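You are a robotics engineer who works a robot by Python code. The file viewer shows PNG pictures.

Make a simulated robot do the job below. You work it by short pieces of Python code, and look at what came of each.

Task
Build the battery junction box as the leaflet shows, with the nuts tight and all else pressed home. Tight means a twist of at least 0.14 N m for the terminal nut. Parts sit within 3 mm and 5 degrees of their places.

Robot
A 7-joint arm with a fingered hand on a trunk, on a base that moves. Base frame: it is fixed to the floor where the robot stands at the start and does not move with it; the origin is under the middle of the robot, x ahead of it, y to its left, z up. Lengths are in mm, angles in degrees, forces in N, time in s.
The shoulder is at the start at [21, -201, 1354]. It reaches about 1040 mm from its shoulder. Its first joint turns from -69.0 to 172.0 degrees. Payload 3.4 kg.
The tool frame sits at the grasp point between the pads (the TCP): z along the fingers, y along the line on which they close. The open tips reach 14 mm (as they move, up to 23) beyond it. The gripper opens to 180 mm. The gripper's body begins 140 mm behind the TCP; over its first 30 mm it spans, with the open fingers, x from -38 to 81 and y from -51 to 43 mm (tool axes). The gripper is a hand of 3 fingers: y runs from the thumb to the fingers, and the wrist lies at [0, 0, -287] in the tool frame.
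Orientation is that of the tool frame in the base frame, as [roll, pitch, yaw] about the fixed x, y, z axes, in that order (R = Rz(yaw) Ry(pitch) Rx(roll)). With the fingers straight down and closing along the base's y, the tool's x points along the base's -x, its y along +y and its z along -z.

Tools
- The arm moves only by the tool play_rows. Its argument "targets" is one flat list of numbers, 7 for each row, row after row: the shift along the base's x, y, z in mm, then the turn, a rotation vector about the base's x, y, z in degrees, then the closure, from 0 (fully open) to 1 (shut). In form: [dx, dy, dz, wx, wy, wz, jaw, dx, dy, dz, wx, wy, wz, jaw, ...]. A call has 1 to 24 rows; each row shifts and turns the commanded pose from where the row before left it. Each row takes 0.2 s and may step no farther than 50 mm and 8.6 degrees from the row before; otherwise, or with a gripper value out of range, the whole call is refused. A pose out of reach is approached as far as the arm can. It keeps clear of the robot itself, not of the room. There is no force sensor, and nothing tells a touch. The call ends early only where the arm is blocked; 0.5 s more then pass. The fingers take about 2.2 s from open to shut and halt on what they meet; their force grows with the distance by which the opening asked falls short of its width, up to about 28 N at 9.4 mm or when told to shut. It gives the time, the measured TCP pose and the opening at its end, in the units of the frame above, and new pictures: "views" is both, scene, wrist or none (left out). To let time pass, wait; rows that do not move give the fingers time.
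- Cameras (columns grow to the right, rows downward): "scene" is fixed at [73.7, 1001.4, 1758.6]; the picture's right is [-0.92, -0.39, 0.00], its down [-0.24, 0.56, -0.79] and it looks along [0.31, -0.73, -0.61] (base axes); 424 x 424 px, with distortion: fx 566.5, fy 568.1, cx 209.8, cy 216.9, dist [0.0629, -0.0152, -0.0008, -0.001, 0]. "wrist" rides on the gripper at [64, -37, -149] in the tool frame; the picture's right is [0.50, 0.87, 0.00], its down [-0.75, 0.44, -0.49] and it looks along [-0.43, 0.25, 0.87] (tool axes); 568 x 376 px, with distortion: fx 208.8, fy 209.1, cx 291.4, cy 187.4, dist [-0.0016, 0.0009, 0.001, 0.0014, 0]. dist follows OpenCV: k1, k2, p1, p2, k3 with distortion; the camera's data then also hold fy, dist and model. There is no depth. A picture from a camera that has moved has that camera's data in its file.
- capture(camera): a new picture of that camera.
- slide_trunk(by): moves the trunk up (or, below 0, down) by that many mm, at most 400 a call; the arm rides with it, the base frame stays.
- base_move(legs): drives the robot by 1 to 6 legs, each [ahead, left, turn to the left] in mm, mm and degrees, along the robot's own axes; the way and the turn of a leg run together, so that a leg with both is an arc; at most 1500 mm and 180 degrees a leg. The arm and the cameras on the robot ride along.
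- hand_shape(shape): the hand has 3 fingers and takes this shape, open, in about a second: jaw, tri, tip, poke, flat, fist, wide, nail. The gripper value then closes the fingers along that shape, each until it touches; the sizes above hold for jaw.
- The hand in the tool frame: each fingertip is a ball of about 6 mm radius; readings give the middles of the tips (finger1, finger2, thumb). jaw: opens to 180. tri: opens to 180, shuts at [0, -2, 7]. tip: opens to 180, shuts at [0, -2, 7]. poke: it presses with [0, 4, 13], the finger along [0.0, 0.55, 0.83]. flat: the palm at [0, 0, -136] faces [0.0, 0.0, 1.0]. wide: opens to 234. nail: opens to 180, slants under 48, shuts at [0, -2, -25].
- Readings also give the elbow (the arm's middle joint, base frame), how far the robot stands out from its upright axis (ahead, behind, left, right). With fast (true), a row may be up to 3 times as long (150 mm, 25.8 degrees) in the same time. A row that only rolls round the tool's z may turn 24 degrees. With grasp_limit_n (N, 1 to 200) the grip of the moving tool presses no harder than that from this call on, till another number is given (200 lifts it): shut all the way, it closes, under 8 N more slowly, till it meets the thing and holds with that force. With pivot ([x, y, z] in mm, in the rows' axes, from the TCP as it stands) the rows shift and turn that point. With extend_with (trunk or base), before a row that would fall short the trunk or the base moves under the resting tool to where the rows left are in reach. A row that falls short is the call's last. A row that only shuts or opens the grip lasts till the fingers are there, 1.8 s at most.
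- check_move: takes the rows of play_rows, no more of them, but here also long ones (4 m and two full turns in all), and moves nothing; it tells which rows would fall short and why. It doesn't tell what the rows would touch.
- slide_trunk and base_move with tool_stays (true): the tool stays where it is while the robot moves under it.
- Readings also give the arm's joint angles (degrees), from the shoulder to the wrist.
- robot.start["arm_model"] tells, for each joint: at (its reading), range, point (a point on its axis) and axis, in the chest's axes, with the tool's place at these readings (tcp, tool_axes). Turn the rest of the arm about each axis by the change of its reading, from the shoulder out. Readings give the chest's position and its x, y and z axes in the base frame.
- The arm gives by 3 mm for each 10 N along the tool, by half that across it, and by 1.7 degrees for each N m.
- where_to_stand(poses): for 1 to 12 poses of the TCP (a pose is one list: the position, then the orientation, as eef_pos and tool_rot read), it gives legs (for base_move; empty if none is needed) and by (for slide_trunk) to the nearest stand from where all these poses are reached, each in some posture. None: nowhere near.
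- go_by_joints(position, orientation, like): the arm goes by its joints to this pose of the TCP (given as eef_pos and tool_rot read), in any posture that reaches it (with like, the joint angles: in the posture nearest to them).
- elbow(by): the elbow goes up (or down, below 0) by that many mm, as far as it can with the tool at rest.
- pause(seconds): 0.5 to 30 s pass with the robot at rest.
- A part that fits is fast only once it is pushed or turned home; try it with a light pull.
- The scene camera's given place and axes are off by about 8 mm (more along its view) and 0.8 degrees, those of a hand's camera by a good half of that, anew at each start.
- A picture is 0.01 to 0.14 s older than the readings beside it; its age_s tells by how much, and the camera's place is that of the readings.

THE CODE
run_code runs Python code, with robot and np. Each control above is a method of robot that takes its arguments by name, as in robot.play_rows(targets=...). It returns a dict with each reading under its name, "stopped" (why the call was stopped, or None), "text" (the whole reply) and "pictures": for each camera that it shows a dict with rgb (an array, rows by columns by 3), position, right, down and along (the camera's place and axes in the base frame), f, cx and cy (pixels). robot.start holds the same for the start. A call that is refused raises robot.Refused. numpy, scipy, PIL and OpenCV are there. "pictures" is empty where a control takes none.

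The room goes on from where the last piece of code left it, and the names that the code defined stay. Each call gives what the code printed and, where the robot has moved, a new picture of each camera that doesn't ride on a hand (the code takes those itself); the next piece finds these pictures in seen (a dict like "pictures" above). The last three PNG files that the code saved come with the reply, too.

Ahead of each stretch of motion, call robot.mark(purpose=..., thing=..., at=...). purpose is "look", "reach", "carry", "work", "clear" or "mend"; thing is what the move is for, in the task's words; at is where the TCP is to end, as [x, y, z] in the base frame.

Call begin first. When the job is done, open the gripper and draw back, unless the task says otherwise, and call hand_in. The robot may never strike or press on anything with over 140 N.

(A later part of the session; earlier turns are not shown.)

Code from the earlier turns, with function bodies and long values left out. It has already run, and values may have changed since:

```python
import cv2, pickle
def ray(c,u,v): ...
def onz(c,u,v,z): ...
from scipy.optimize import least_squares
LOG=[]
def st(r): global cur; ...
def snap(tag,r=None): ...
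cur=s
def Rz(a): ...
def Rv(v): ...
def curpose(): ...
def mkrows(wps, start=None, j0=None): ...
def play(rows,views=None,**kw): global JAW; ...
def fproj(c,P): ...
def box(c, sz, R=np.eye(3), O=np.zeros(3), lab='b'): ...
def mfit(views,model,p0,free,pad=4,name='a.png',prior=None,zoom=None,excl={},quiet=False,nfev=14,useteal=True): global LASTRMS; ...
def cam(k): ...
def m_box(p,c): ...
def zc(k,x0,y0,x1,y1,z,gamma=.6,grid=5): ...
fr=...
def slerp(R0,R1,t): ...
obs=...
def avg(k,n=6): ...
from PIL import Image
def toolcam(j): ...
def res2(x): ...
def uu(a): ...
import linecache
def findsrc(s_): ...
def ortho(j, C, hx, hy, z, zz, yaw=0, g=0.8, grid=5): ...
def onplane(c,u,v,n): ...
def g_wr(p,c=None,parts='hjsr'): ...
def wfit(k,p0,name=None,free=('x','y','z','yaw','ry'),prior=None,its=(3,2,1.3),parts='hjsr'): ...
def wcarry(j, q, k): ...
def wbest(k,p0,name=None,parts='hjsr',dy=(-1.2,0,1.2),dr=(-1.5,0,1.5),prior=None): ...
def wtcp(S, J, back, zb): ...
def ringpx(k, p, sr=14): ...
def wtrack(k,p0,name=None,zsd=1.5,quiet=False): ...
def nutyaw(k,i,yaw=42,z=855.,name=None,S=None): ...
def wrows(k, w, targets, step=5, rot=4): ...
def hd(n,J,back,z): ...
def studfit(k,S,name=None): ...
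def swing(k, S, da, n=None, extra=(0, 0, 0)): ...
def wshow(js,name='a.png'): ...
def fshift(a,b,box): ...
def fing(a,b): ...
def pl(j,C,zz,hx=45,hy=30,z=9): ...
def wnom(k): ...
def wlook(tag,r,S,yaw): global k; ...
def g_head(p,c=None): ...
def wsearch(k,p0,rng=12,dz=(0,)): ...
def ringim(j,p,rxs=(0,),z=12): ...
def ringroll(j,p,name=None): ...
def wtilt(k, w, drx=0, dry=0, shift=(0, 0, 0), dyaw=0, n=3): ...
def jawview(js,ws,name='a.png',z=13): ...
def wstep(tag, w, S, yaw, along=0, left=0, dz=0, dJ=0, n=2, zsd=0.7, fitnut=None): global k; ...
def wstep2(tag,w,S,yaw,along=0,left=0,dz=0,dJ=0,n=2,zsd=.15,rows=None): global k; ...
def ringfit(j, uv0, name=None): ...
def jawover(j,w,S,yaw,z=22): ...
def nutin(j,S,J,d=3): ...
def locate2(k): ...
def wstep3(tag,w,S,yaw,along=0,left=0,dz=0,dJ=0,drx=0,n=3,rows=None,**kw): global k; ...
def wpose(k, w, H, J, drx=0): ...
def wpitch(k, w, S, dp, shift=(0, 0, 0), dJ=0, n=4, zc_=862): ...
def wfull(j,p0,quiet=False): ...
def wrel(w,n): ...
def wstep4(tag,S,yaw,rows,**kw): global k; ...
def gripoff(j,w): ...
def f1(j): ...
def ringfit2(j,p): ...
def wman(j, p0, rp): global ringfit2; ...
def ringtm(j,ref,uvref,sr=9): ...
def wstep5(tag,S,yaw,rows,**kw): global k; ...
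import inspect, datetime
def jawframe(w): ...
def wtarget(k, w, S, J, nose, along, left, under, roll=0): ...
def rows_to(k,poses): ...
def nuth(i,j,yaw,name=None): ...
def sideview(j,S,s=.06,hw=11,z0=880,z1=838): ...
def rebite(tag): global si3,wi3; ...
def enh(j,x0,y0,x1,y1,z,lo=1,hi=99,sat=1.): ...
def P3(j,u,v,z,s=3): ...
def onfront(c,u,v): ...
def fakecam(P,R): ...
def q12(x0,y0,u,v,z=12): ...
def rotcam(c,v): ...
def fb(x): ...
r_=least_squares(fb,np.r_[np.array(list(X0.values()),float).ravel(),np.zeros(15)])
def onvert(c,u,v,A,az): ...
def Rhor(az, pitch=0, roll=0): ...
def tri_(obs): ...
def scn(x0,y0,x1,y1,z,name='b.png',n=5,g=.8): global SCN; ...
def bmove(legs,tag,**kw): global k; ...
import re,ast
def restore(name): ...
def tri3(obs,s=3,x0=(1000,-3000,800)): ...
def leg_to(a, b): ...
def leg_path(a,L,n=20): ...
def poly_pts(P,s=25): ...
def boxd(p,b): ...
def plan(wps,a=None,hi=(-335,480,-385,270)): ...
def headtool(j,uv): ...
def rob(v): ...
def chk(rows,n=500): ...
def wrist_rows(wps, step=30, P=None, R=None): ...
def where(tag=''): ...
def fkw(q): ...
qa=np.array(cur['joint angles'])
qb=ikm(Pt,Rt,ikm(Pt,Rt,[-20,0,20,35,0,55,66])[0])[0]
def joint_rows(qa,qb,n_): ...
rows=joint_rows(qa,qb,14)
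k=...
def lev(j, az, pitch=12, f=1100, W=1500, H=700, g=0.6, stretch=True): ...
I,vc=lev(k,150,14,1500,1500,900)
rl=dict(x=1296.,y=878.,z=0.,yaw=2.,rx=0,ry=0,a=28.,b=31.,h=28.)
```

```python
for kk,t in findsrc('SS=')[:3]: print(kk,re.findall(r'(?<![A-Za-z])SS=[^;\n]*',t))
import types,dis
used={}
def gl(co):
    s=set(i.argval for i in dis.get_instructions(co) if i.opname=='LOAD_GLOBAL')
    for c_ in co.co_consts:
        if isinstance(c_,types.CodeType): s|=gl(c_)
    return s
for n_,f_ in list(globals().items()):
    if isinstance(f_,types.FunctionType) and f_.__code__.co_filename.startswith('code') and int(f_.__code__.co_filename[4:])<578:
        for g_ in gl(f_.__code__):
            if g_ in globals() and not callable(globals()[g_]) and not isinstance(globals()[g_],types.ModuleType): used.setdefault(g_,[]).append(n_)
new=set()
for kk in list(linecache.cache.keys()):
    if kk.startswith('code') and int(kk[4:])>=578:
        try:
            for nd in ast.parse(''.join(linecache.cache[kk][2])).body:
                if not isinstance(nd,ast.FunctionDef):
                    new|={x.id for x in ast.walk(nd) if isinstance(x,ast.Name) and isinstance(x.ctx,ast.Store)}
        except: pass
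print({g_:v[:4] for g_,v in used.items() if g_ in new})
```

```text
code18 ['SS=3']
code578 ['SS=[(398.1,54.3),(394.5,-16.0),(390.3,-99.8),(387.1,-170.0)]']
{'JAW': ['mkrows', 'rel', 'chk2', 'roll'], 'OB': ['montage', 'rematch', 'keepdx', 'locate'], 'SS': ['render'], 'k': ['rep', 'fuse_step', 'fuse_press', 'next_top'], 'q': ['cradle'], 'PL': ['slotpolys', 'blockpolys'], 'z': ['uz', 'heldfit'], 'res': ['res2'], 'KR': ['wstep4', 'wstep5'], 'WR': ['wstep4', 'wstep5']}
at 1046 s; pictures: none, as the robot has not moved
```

```python
import inspect
SS=3
try:
    restore('res')
except Exception as e: print('res',e)
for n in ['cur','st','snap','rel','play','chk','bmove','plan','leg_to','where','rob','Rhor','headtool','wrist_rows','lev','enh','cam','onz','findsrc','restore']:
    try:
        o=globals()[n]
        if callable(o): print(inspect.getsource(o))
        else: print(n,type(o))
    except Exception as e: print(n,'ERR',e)
```

```text
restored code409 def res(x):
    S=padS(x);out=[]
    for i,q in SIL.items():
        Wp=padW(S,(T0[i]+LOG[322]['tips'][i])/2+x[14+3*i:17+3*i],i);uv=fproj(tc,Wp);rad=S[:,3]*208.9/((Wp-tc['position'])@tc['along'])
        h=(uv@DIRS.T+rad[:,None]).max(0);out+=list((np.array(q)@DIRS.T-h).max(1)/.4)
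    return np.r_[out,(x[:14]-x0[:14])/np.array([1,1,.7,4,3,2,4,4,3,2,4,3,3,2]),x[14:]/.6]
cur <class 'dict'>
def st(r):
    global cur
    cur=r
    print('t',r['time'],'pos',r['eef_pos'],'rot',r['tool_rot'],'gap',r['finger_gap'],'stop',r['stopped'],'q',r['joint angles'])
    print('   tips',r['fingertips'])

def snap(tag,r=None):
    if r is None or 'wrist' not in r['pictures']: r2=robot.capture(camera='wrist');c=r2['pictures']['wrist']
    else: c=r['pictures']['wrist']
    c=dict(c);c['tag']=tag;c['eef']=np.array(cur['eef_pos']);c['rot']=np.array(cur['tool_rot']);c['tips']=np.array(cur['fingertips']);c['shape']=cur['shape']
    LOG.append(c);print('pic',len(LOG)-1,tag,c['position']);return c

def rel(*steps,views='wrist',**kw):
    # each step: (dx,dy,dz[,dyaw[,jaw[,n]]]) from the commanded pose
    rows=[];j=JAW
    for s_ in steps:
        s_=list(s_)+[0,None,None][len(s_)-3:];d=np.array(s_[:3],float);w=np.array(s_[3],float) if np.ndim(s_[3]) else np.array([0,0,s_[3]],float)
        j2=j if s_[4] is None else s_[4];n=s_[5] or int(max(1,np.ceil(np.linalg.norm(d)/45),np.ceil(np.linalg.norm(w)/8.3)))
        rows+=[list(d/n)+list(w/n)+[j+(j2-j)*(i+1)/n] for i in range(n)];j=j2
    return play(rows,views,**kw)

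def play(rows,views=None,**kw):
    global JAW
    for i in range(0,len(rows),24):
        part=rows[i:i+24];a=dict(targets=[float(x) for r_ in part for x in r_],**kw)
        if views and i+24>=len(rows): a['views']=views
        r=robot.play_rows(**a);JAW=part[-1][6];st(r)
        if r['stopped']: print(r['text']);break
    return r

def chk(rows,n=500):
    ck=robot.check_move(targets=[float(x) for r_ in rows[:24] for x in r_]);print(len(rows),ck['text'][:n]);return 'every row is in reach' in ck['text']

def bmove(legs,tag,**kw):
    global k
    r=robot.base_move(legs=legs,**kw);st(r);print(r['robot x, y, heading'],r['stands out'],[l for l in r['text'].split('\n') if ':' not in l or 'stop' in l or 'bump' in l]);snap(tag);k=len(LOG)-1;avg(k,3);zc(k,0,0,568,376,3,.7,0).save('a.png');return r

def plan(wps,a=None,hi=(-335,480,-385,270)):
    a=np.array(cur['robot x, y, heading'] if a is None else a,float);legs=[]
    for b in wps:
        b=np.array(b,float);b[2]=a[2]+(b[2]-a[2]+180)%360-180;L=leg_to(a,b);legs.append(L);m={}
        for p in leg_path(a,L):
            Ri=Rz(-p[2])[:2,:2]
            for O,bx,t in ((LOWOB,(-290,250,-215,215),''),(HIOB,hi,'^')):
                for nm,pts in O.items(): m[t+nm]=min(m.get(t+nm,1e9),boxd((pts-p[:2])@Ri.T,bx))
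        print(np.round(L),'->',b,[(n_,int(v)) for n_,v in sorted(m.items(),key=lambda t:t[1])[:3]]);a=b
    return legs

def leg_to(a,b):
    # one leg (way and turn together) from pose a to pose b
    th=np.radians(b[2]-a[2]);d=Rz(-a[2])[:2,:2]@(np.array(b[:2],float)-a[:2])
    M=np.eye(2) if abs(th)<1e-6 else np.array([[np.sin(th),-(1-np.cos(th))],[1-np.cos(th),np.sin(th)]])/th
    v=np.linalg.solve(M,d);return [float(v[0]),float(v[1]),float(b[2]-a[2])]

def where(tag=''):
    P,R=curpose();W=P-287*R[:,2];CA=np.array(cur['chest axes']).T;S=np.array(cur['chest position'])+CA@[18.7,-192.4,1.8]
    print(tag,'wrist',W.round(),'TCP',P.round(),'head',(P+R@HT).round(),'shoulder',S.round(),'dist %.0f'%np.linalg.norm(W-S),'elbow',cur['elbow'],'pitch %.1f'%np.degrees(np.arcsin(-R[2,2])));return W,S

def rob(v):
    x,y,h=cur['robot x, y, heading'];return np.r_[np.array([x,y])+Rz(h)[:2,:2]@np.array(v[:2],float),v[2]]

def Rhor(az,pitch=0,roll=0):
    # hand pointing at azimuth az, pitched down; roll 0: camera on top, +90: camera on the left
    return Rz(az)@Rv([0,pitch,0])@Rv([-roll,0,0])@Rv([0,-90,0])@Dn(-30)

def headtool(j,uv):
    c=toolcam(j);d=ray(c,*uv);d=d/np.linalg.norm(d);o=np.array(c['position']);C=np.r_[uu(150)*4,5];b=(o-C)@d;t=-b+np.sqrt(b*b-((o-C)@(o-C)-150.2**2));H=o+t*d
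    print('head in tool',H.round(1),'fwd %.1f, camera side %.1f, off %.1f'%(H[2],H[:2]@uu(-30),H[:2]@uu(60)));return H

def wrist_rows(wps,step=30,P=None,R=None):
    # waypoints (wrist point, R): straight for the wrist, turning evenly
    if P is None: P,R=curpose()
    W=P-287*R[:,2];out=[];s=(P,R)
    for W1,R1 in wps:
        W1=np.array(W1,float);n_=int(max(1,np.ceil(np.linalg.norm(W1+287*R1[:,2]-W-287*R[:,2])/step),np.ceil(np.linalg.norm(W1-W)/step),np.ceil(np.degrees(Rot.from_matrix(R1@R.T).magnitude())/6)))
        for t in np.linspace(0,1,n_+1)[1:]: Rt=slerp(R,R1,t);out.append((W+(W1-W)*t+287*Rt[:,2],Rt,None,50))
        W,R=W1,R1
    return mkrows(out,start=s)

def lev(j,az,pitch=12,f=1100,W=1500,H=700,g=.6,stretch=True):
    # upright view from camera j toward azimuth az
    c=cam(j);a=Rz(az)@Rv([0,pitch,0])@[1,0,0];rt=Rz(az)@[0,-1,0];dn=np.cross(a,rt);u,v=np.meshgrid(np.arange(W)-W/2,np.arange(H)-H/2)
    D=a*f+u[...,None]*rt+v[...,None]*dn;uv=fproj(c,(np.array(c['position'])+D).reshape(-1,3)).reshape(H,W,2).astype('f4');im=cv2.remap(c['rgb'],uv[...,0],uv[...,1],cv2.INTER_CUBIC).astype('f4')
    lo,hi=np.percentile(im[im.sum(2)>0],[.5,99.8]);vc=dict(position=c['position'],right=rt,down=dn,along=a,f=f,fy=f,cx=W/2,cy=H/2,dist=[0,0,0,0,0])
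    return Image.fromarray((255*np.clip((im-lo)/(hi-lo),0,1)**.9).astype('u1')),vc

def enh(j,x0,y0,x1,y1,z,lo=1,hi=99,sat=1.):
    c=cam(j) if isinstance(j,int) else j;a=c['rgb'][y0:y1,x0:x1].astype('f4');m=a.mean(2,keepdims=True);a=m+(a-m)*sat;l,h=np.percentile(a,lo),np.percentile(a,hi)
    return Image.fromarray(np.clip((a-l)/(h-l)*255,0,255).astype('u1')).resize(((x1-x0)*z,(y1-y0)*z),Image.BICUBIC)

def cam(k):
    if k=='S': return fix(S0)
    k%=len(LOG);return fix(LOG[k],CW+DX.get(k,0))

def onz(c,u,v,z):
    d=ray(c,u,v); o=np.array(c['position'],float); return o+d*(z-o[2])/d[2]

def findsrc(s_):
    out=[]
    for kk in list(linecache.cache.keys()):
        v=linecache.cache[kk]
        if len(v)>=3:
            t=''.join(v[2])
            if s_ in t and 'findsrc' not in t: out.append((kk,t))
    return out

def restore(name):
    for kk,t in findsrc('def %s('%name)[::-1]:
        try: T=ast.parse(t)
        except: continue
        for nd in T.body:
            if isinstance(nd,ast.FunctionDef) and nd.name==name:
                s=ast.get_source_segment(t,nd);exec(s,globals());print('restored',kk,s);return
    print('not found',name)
at 1046 s; pictures: none, as the robot has not moved
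```

```python
for s_ in ['OB=','PL=']:
    for kk,t in findsrc(s_):
        for l in t.split('\n'):
            if s_ in l: print(kk,l[:400])
print({k_:v for k_,v in cur.items() if k_ not in('text','pictures')})
zc(522,0,0,568,376,3,.7,0).save('a.png')
im,vc=lev(522,165,10,1100,1500,800);im.save('b.png')
```

```text
code15     cams=allcams();OB={n:match(F,cams,sr) for n,F in FE.items()};ba(OB,it==2)
code16     cams=allcams();OB={n:match(F,cams,sr,0.68) for n,F in FE.items()};ba(OB,it==2)
code24         OB={n:match(F,{k:c for k,c in cams.items() if (k=='S' and F.get('from',0)==0) or (k!='S' and F.get('from',0)<=k<=F.get('until',999))},sr,thr) for n,F in FE.items()}
code618 OB={'relay':(14,{39:q12(270,175,590,468,11),499:q12(150,150,838,732),500:q12(140,170,545,640)}),
code640 LOWOB={'table':poly_pts([(-500,-3260),(430,-3290),(410,-3900)]),'conv':poly_pts([(1050,-900),(1000,-2908),(1425,-2930),(1520,-900)]),'cart':poly_pts([(1660,-3920),(1670,-3520),(1745,-3460),(2330,-3470),(2330,-3920)]),
code640 HIOB={'wall':poly_pts([(0,-3860),(3200,-4000)]),'post':LOWOB['post'],'red box':poly_pts([(1750,-3900),(1750,-3680),(2100,-3680)])}
code614 RL=Rv(np.r_[uu(25+90)*-45,0])@Dn(-130);PL=np.array([290,0,135.])
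{'stopped': None, 'time': 1046.3, 'eef_pos': [1613.8, 804.5, 89.8], 'tool_rot': [110.7, -27.9, -122.2], 'finger_gap': 0.1, 'shape': 'jaw', 'fingertips': [[5.1, 2.8, 7.5], [-8.1, -0.9, 7.4], [0.4, 2.7, 3.9]], 'joint angles': [26.7, -8.5, 60.3, 42.2, 0.0, 40.8, 31.6], 'elbow': [1984.4, 572.2, 499.2], 'trunk travel left (down, up)': [0.0, 542.0], 'robot x, y, heading': [2208.5, 531.1, -140.8], 'stands out': [564.0, 278.0, 263.0, 603.0], 'chest position': [2076.8, 428.2, 894.4], 'chest axes': [[-0.6433, -0.5239, -0.5584], [0.6297, -0.7768, 0.0034], [-0.4355, -0.3494, 0.8296]]}
at 1046 s; pictures: a.png, b.png
```

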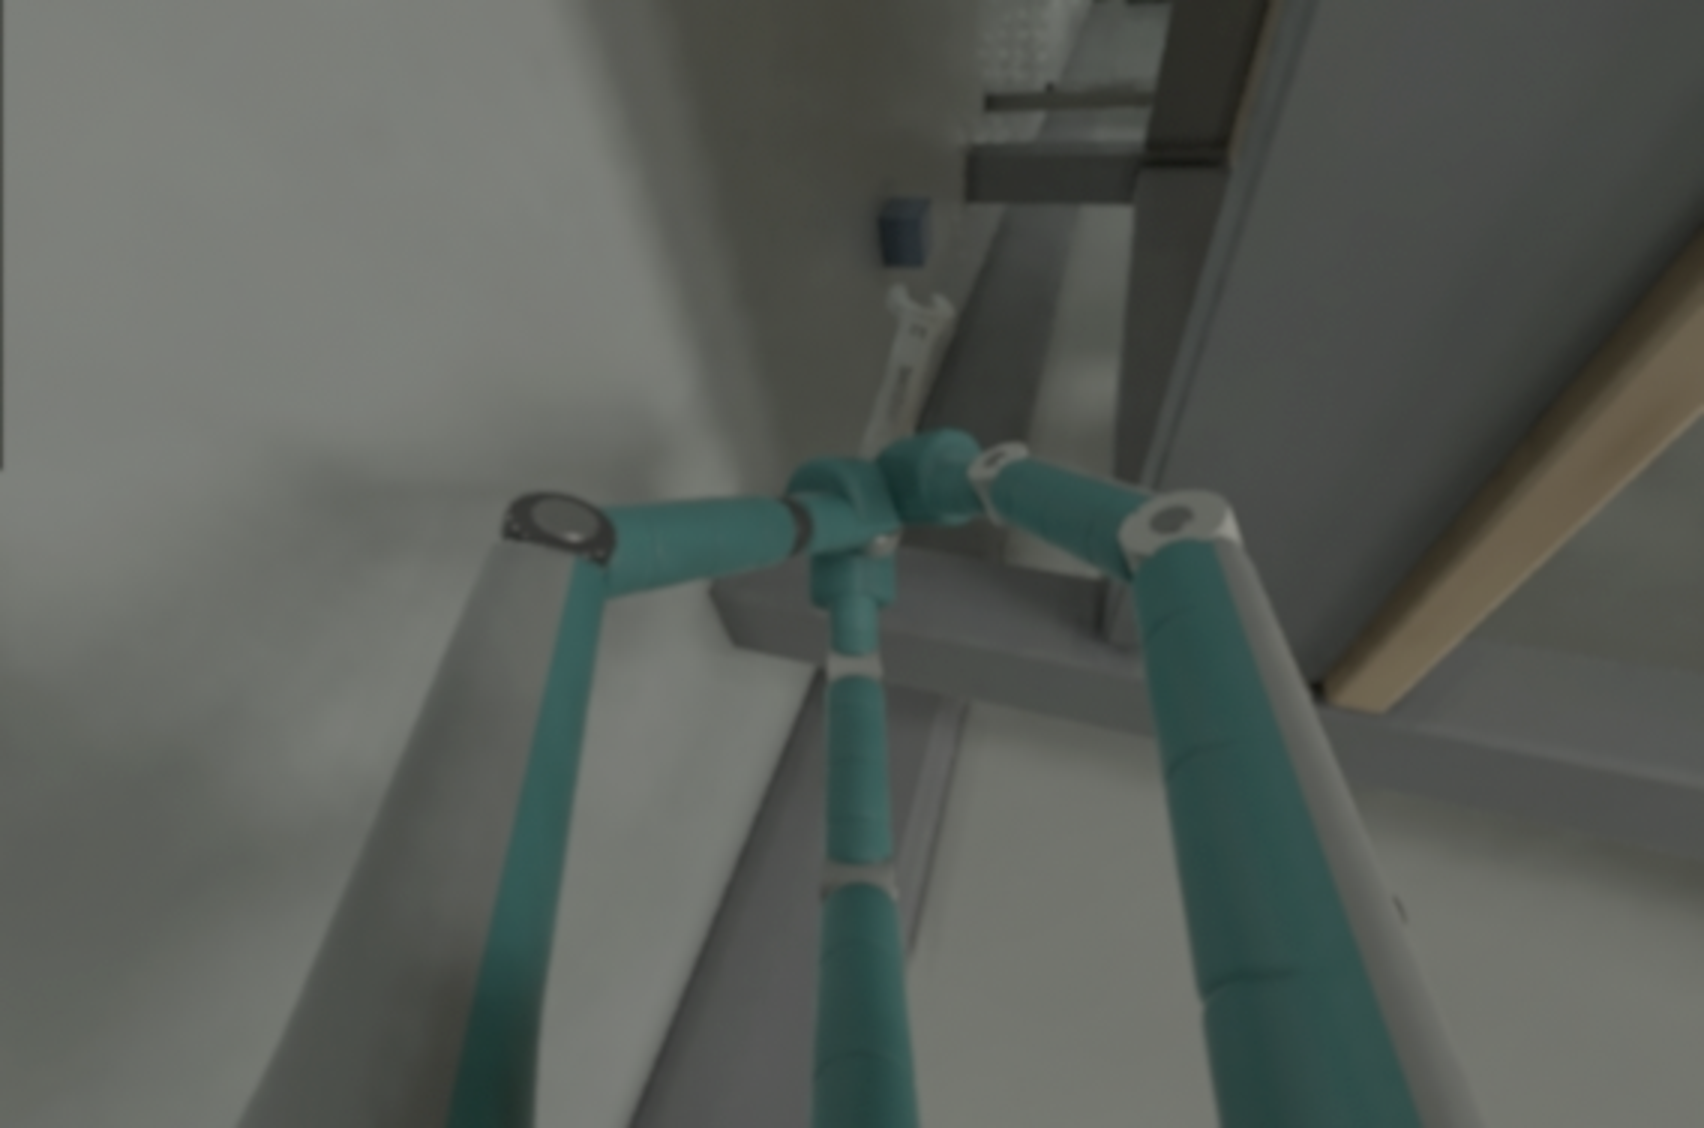

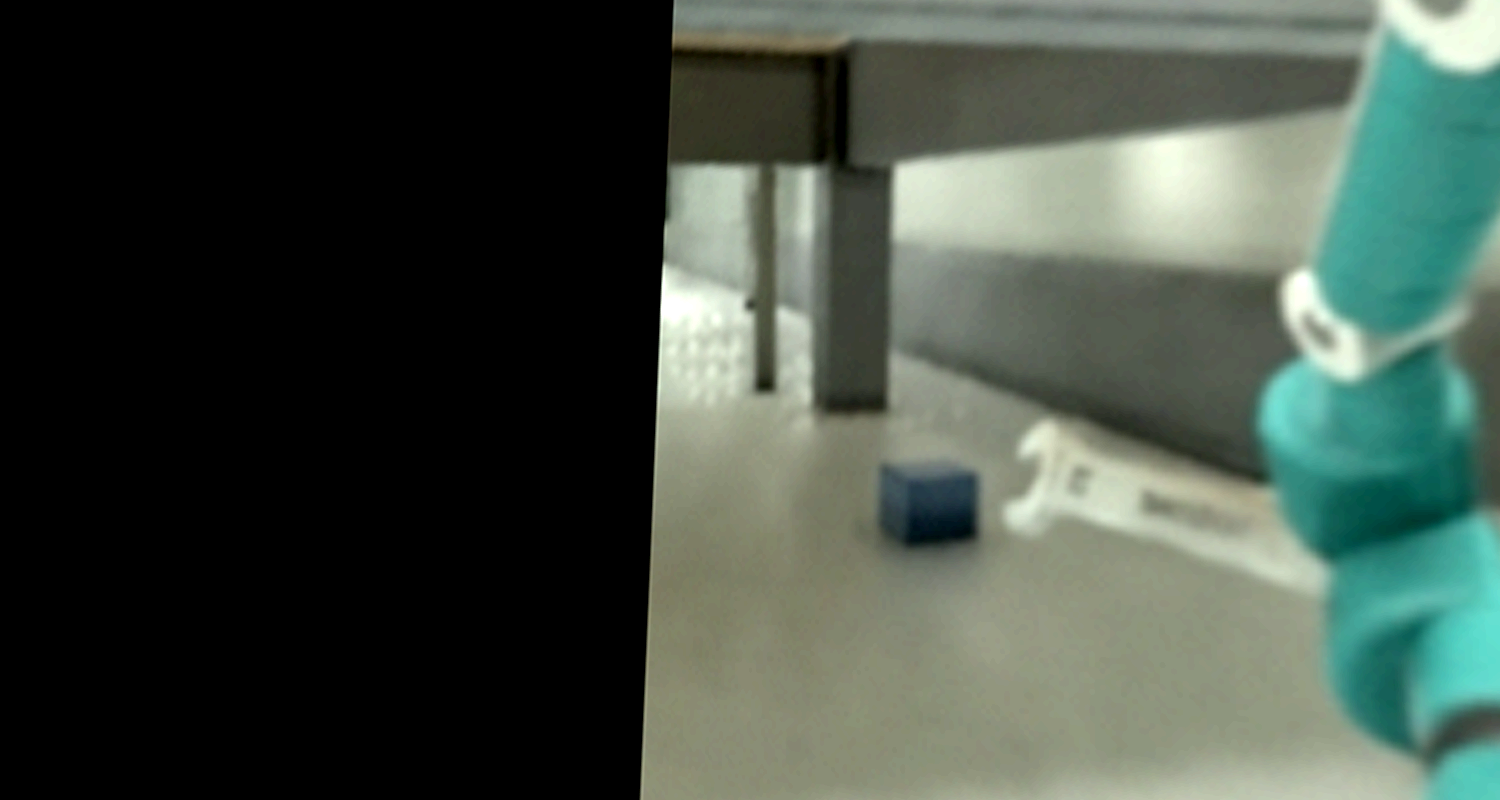

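```python
rl=dict(x=1296,y=878,z=0,yaw=2,rx=0,ry=0,a=28,b=31,h=28)
rl=mfit([cam(522)],m_box,rl,['x','y','yaw','b','h'],pad=4,name='a.png',zoom=14,useteal=False)
print([(i,LOG[i]['tag'],np.round(LOG[i]['position']).tolist()) for i in range(511,523)])
T=Image.new('RGB',(568*3,376*3))
for n_,i in enumerate(range(513,522)):
    T.paste(Image.fromarray((255*(LOG[i]['rgb']/255.)**.7).astype('u1')),((n_%3)*568,(n_//3)*376))
T.save('b.png')
# finger knuckles in the tool frame
tc_=toolcam(522)
for nm,uv,az in (('thumb knuckle',(186,175),-90),('f1 knuckle',(392,175),30)):
    d=ray(tc_,*uv);o=np.array(tc_['position']);n_=np.r_[uu(az+90),0];t=(0-o@n_)/(d@n_);print(nm,(o+t*d).round())
```

```text
x=1312.62(3.10) y=870.94(1.55) yaw=1.90(5.00) b=31.54(1.71) h=29.50(1.52) rms 2.24
[(511, 'round ring', [102.0, -307.0, 898.0]), (512, 'ring gripped', [103.0, -303.0, 901.0]), (513, 'ring lifted', [102.0, -303.0, 923.0]), (514, 'ring lifted 3s', [102.0, -303.0, 923.0]), (515, 'aisle', [-460.0, -92.0, 944.0]), (516, 'aisle end', [63.0, -2501.0, 944.0]), (517, 'bay', [1311.0, -3607.0, 1127.0]), (518, 'behind bench', [2366.0, -200.0, 1126.0]), (519, 'at bench stand', [1874.0, 606.0, 953.0]), (520, 'bench stand lower', [1874.0, 606.0, 554.0]), (521, 'trunk bottom', [1799.0, 635.0, 349.0]), (522, 'under rail', [1716.0, 683.0, 137.0])]
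thumb knuckle [  0. -54. -61.]
f1 knuckle [ 46.  27. -61.]
at 1046 s; pictures: a.png, b.png
```

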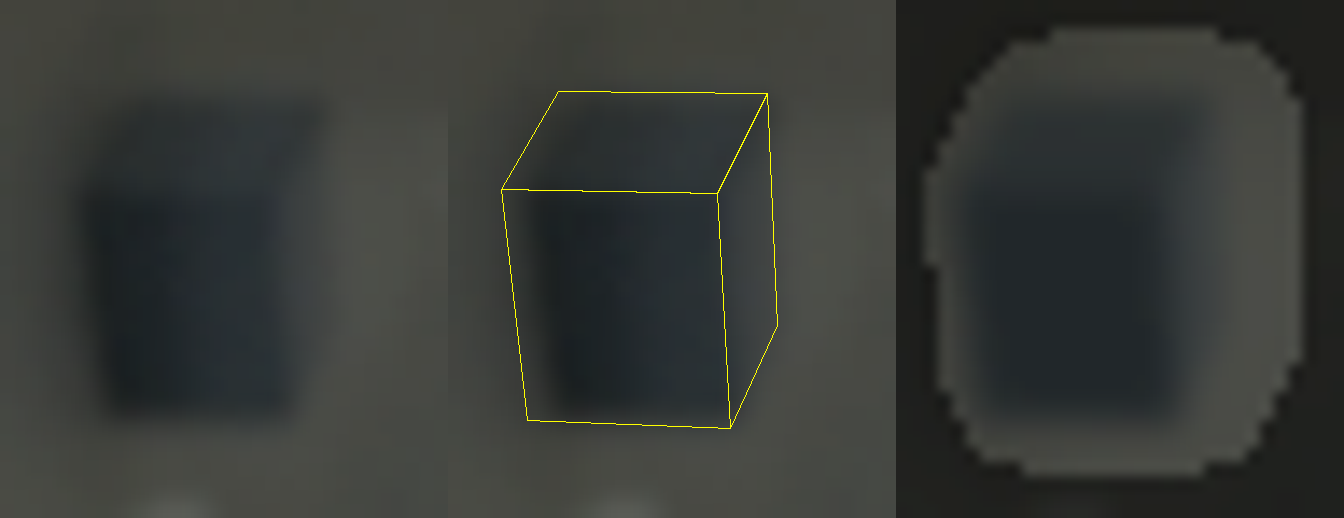

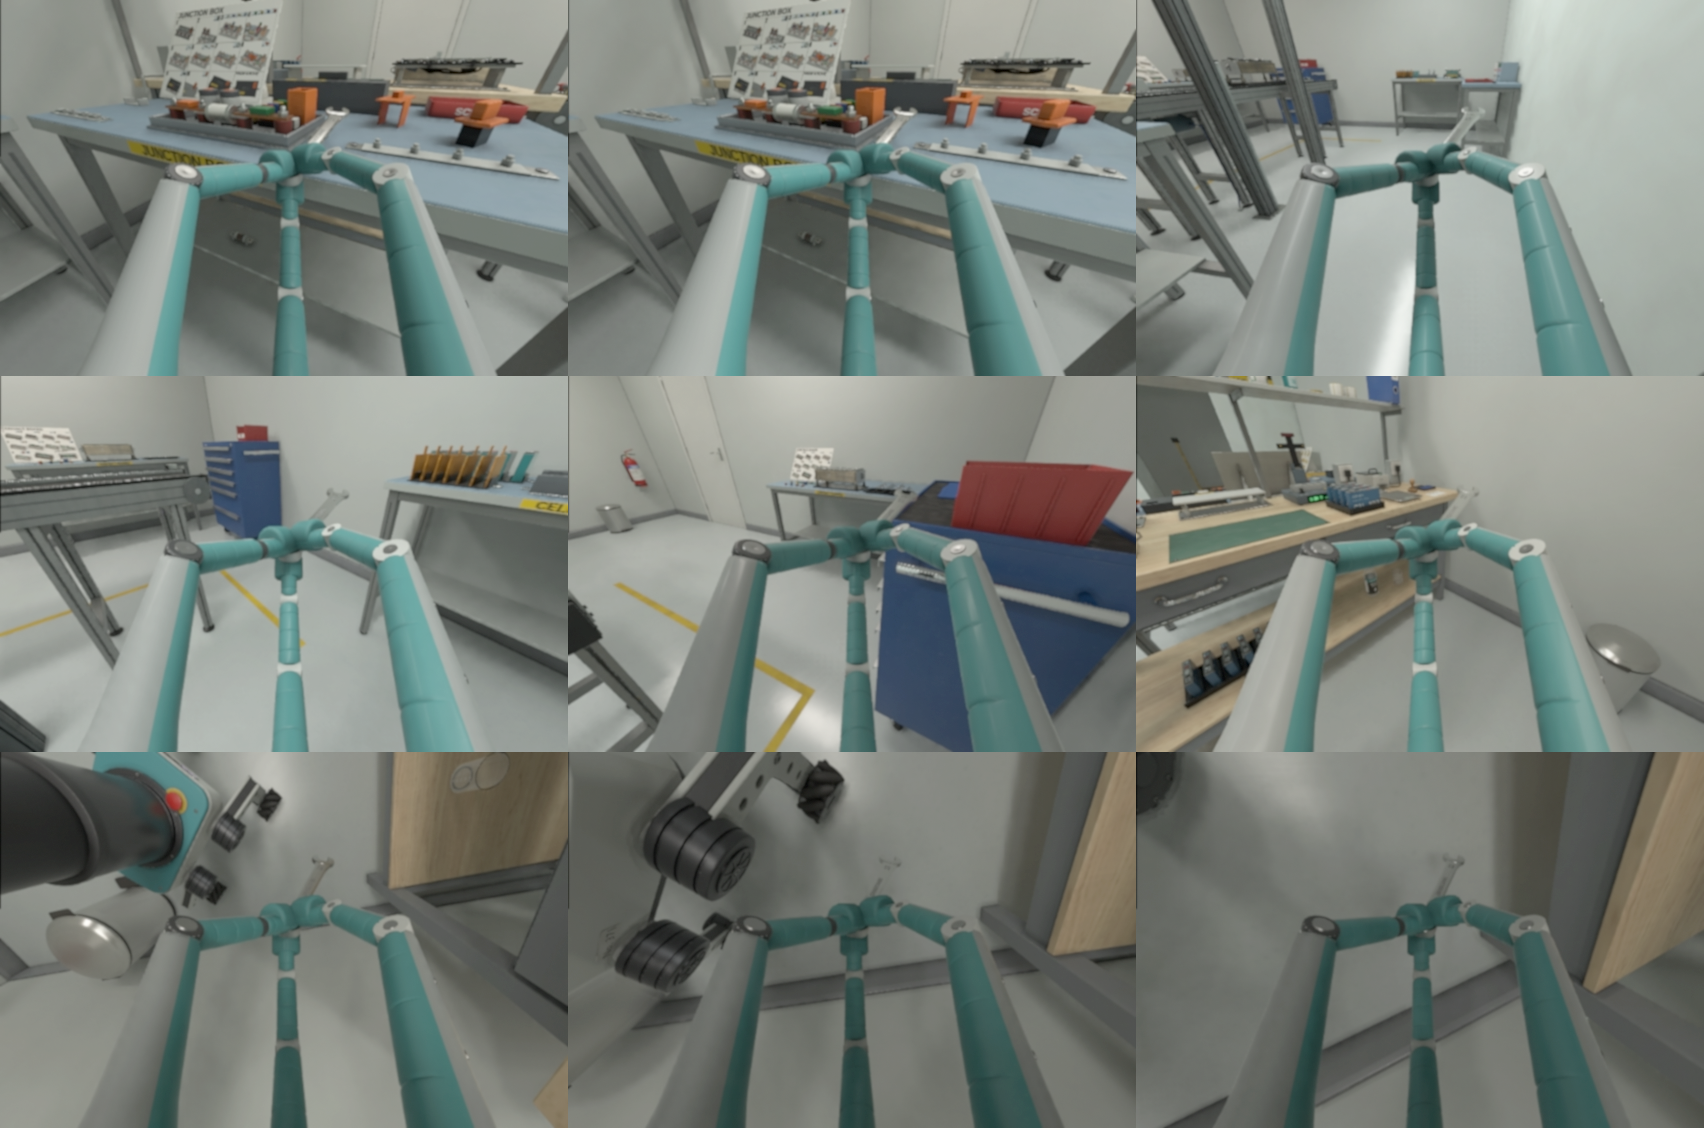

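```python
where()
hd=cur['robot x, y, heading'][2]
for wr_,azr in (((220,-283,150),-40),((215,-285,148),-40),((215,-280,146),-40),((230,-290,152),-40),((205,-275,144),-40)):
    rows=wrist_rows([(rob(wr_),Rhor(hd+azr,17,90))]);print(wr_,end=' ');chk(rows,260)
am_=robot.start['arm_model']
```

```text
wrist [1866.  702.  179.] TCP [1614.  804.   90.] head [1464.  833.   64.] shoulder [1943.  567.  885.] dist 722 elbow [1984.4, 572.2, 499.2] pitch 18.2
(220, -283, 150) 7 every row is in reach
fingertips at the last pose, as now bent (base frame): [[1577.0, 612.0, 71.0], [1580.0, 622.0, 61.0], [1581.0, 616.0, 68.0]]
(215, -285, 148) 7 every row is in reach
fingertips at the last pose, as now bent (base frame): [[1580.0, 617.0, 69.0], [1583.0, 626.0, 59.0], [1584.0, 621.0, 66.0]]
(215, -280, 146) 7 every row is in reach
fingertips at the last pose, as now bent (base frame): [[1583.0, 613.0, 67.0], [1586.0, 622.0, 57.0], [1587.0, 617.0, 64.0]]
(230, -290, 152) 7 every row is in reach
fingertips at the last pose, as now bent (base frame): [[1565.0, 611.0, 73.0], [1568.0, 620.0, 63.0], [1569.0, 615.0, 70.0]]
(205, -275, 144) 7 every row is in reach
fingertips at the last pose, as now bent (base frame): [[1594.0, 615.0, 65.0], [1597.0, 625.0, 55.0], [1598.0, 619.0, 62.0]]
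at 1046 s; pictures: scene
```

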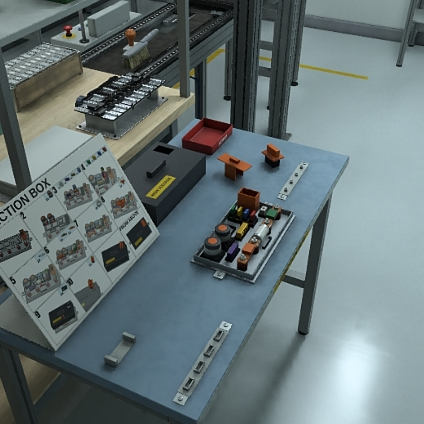

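```python
robot.mark(purpose='mend',thing='blue relay',at=[1470,775,66])
rows=wrist_rows([(rob((218,-283,148)),Rhor(hd-40,16.8,90))],step=35)
r=play(rows,'wrist');snap('hand low',r);k=len(LOG)-1;where()
legs=plan([(2065,612,213.5)])
zc(k,0,0,568,376,3,.7,0).save('a.png');im,vc=lev(k,150,8,900,1500,800);im.save('b.png')
```

```text
t 1049.7 pos [1585.8, 614.4, 65.0] rot [109.4, -28.9, -100.3] gap 0.0 stop None q [20.4, 8.7, -14.4, 43.2, 67.9, 55.6, 5.5]
   tips [[4.5, 4.3, 6.7], [-8.2, -3.6, 8.1], [-0.4, 3.0, 3.1]]
pic 523 hand low [1726.6  539.5  110.3]
 wrist [1860.  611.  148.] TCP [1586.  614.   65.] head [1436.  586.   43.] shoulder [1943.  567.  885.] dist 742 elbow [1956.2, 649.6, 503.0] pitch 16.9
[  68. -150.   -6.] -> [2065.   612.  -146.5] [('^wall2', 0), ('wall', 73), ('bin', 77)]
at 1050 s; pictures: scene, a.png, b.png
```

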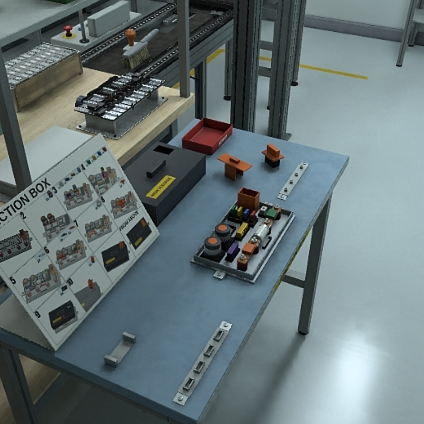

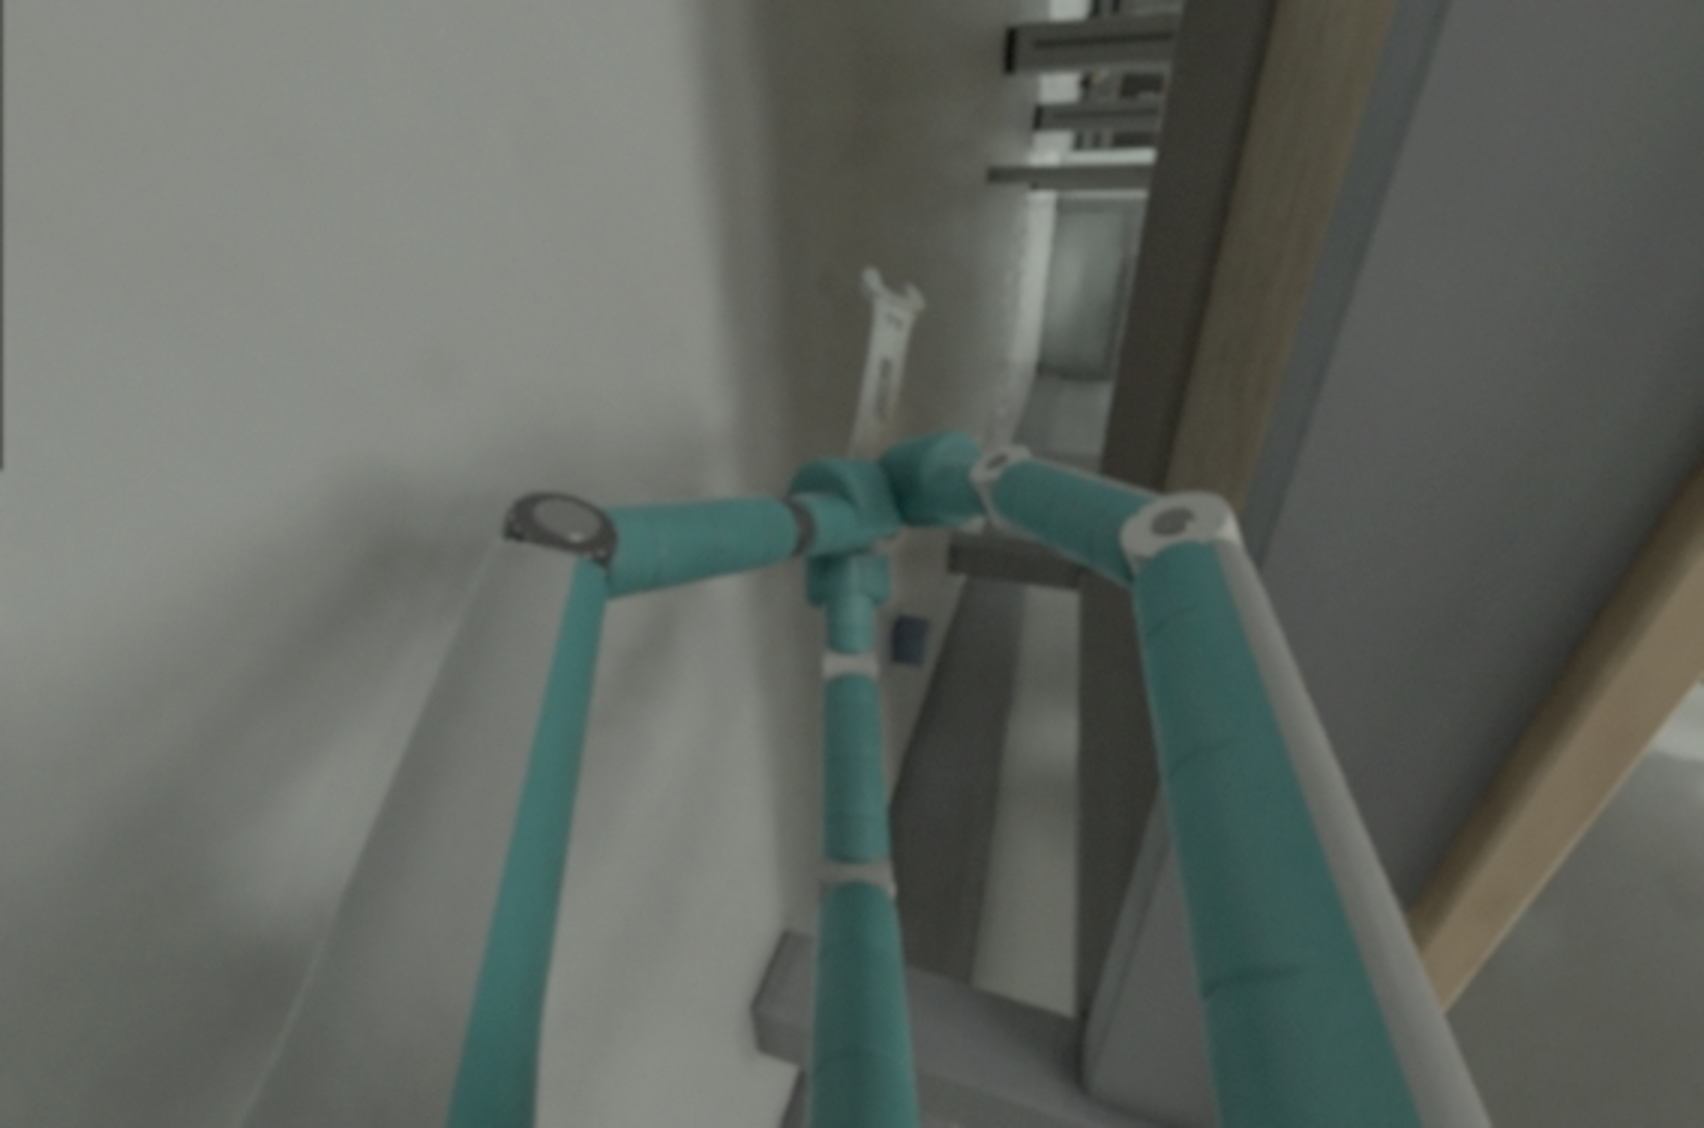

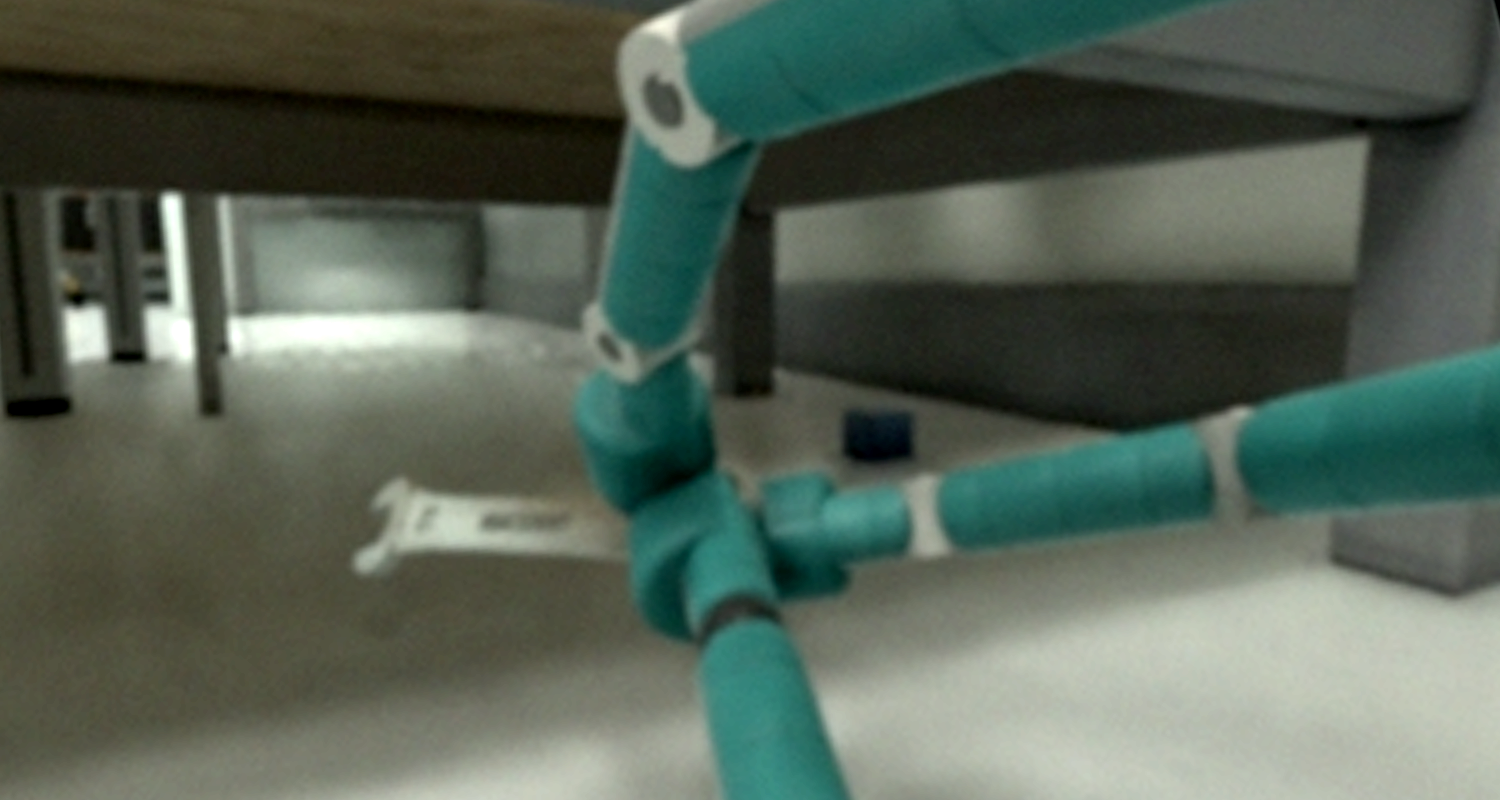

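```python
avg(k,3)
enh(k,270,75,330,165,10).save('a.png')
HT=headtool(k,(297.5,96.5));where()
print(tri3({522:(301.5*3+1,77*3+1),523:(303.3*3+1,213*3+1)}))
for j,uv in ((522,(301.5,77)),(523,(303.3,213))): print(onz(cam(j),*uv,14).round())
print([ (LOG[j]['tag'],LOG[j]['tips'].tolist()) for j in (512,514,518,521,522,523)])
T=Image.new('RGB',(6*320,640))
for n_,j in enumerate((512,514,518,521,522,523)): T.paste(enh(j,260,80,340,220,4),(n_*320,0))
T.save('b.png')
```

```text
head in tool [ 36.5  -8.9 149.4] fwd 149.4, camera side 36.1, off 10.6
 wrist [1860.  611.  148.] TCP [1586.  614.   65.] head [1439.  580.   32.] shoulder [1943.  567.  885.] dist 742 elbow [1956.2, 649.6, 503.0] pitch 16.9
(array([ 8481357., -4934223.,  2228628.]), array([  7.8,  25.3,  -6. , -29.8]))
[1304.  875.   14.]
[1300.  876.   14.]
[('ring gripped', [[4.8, 3.5, 7.0], [-9.0, 3.7, 7.9], [-0.3, -2.5, 6.2]]), ('ring lifted 3s', [[6.1, 1.8, 7.0], [-7.3, 4.0, 7.3], [-0.6, 0.1, 5.0]]), ('behind bench', [[5.0, 2.8, 6.9], [-8.3, 2.1, 7.6], [0.1, 0.3, 3.9]]), ('trunk bottom', [[5.6, 3.2, 7.3], [-8.3, 0.2, 7.2], [0.5, 1.2, 3.6]]), ('under rail', [[5.1, 2.8, 7.5], [-8.1, -0.9, 7.4], [0.4, 2.7, 3.9]]), ('hand low', [[4.5, 4.3, 6.7], [-8.2, -3.6, 8.1], [-0.4, 3.0, 3.1]])]
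at 1050 s; pictures: a.png, b.png
```

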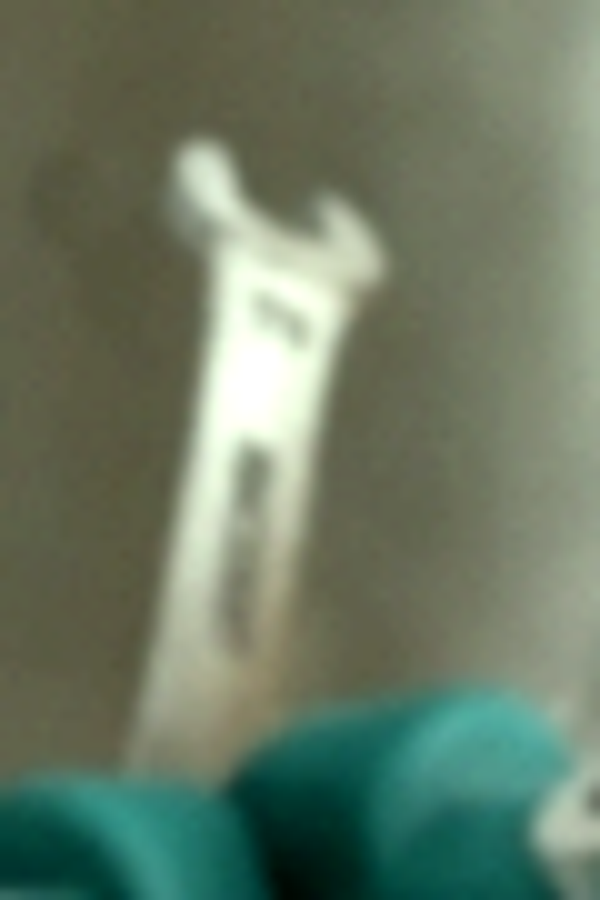

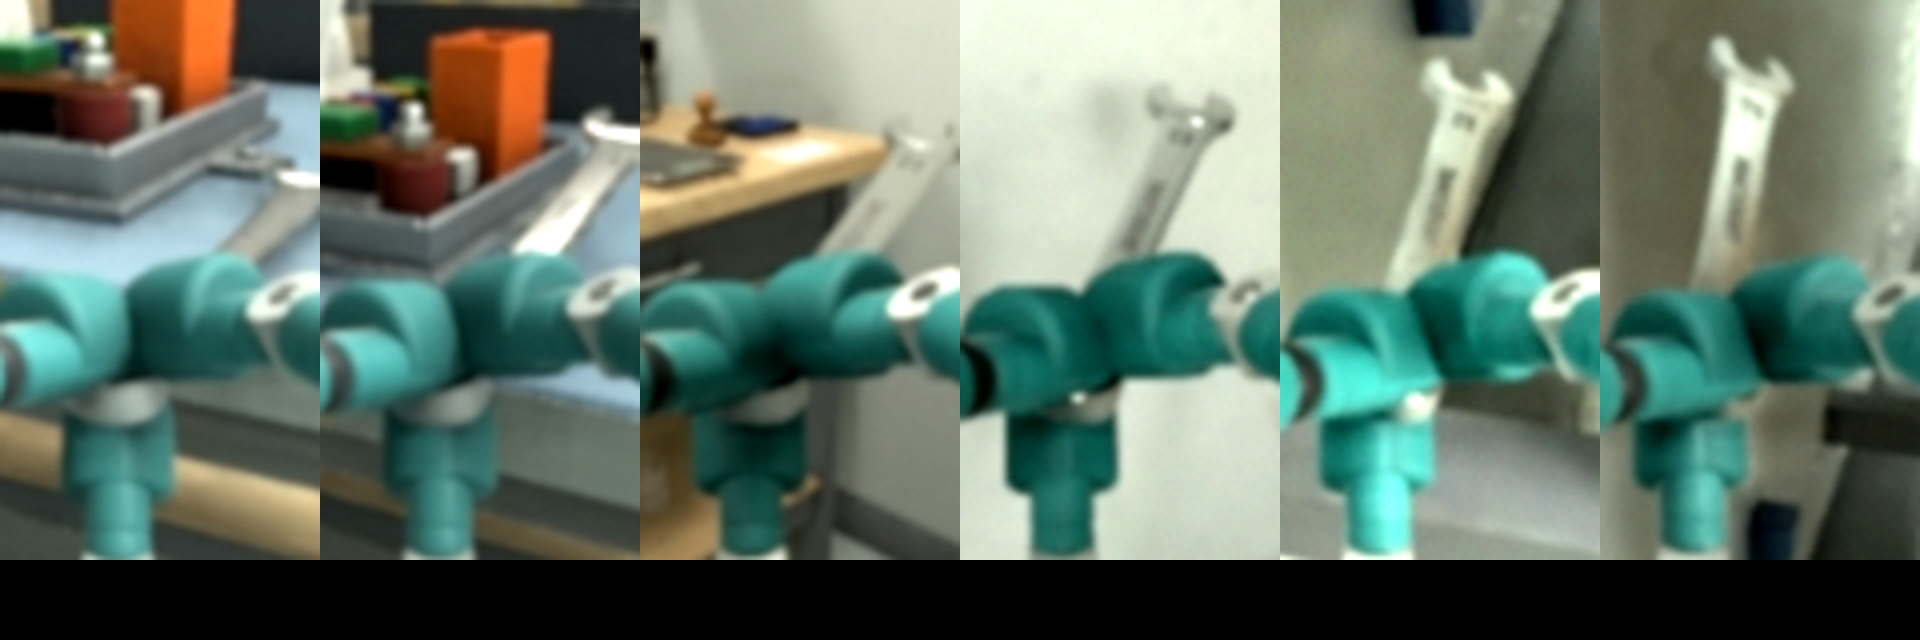

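```python
im,vc=lev(523,150,8,900,1500,800)
A_=onz(vc,1335,558,0);B_=onz(vc,1452,592,0);print('leg foot',A_.round(),B_.round())
def zat(c,u,v,xy):
    d=ray(c,u,v);o=np.array(c['position']);t=np.linalg.norm(np.array(xy[:2])-o[:2])/np.linalg.norm(d[:2]);return (o+t*d).round()
print('rail under',zat(vc,1370,123,A_),zat(vc,1440,120,B_))
print('relay',[onz(vc,*p,0).round() for p in ((846,459),(868,463),(912,458))])
im2,v2=lev(522,125,0,700,1400,900);im2.save('a.png')
im3,v3=lev(523,120,0,700,1400,900);im3.save('b.png')
```

```text
leg foot [1545.  907.    0.] [1585.  902.    0.]
rail under [1543.  906.  162.] [1570.  896.  159.]
relay [array([1299.,  854.,   -0.]), array([1314.,  859.,   -0.]), array([1316.,  890.,    0.])]
at 1050 s; pictures: a.png, b.png
```

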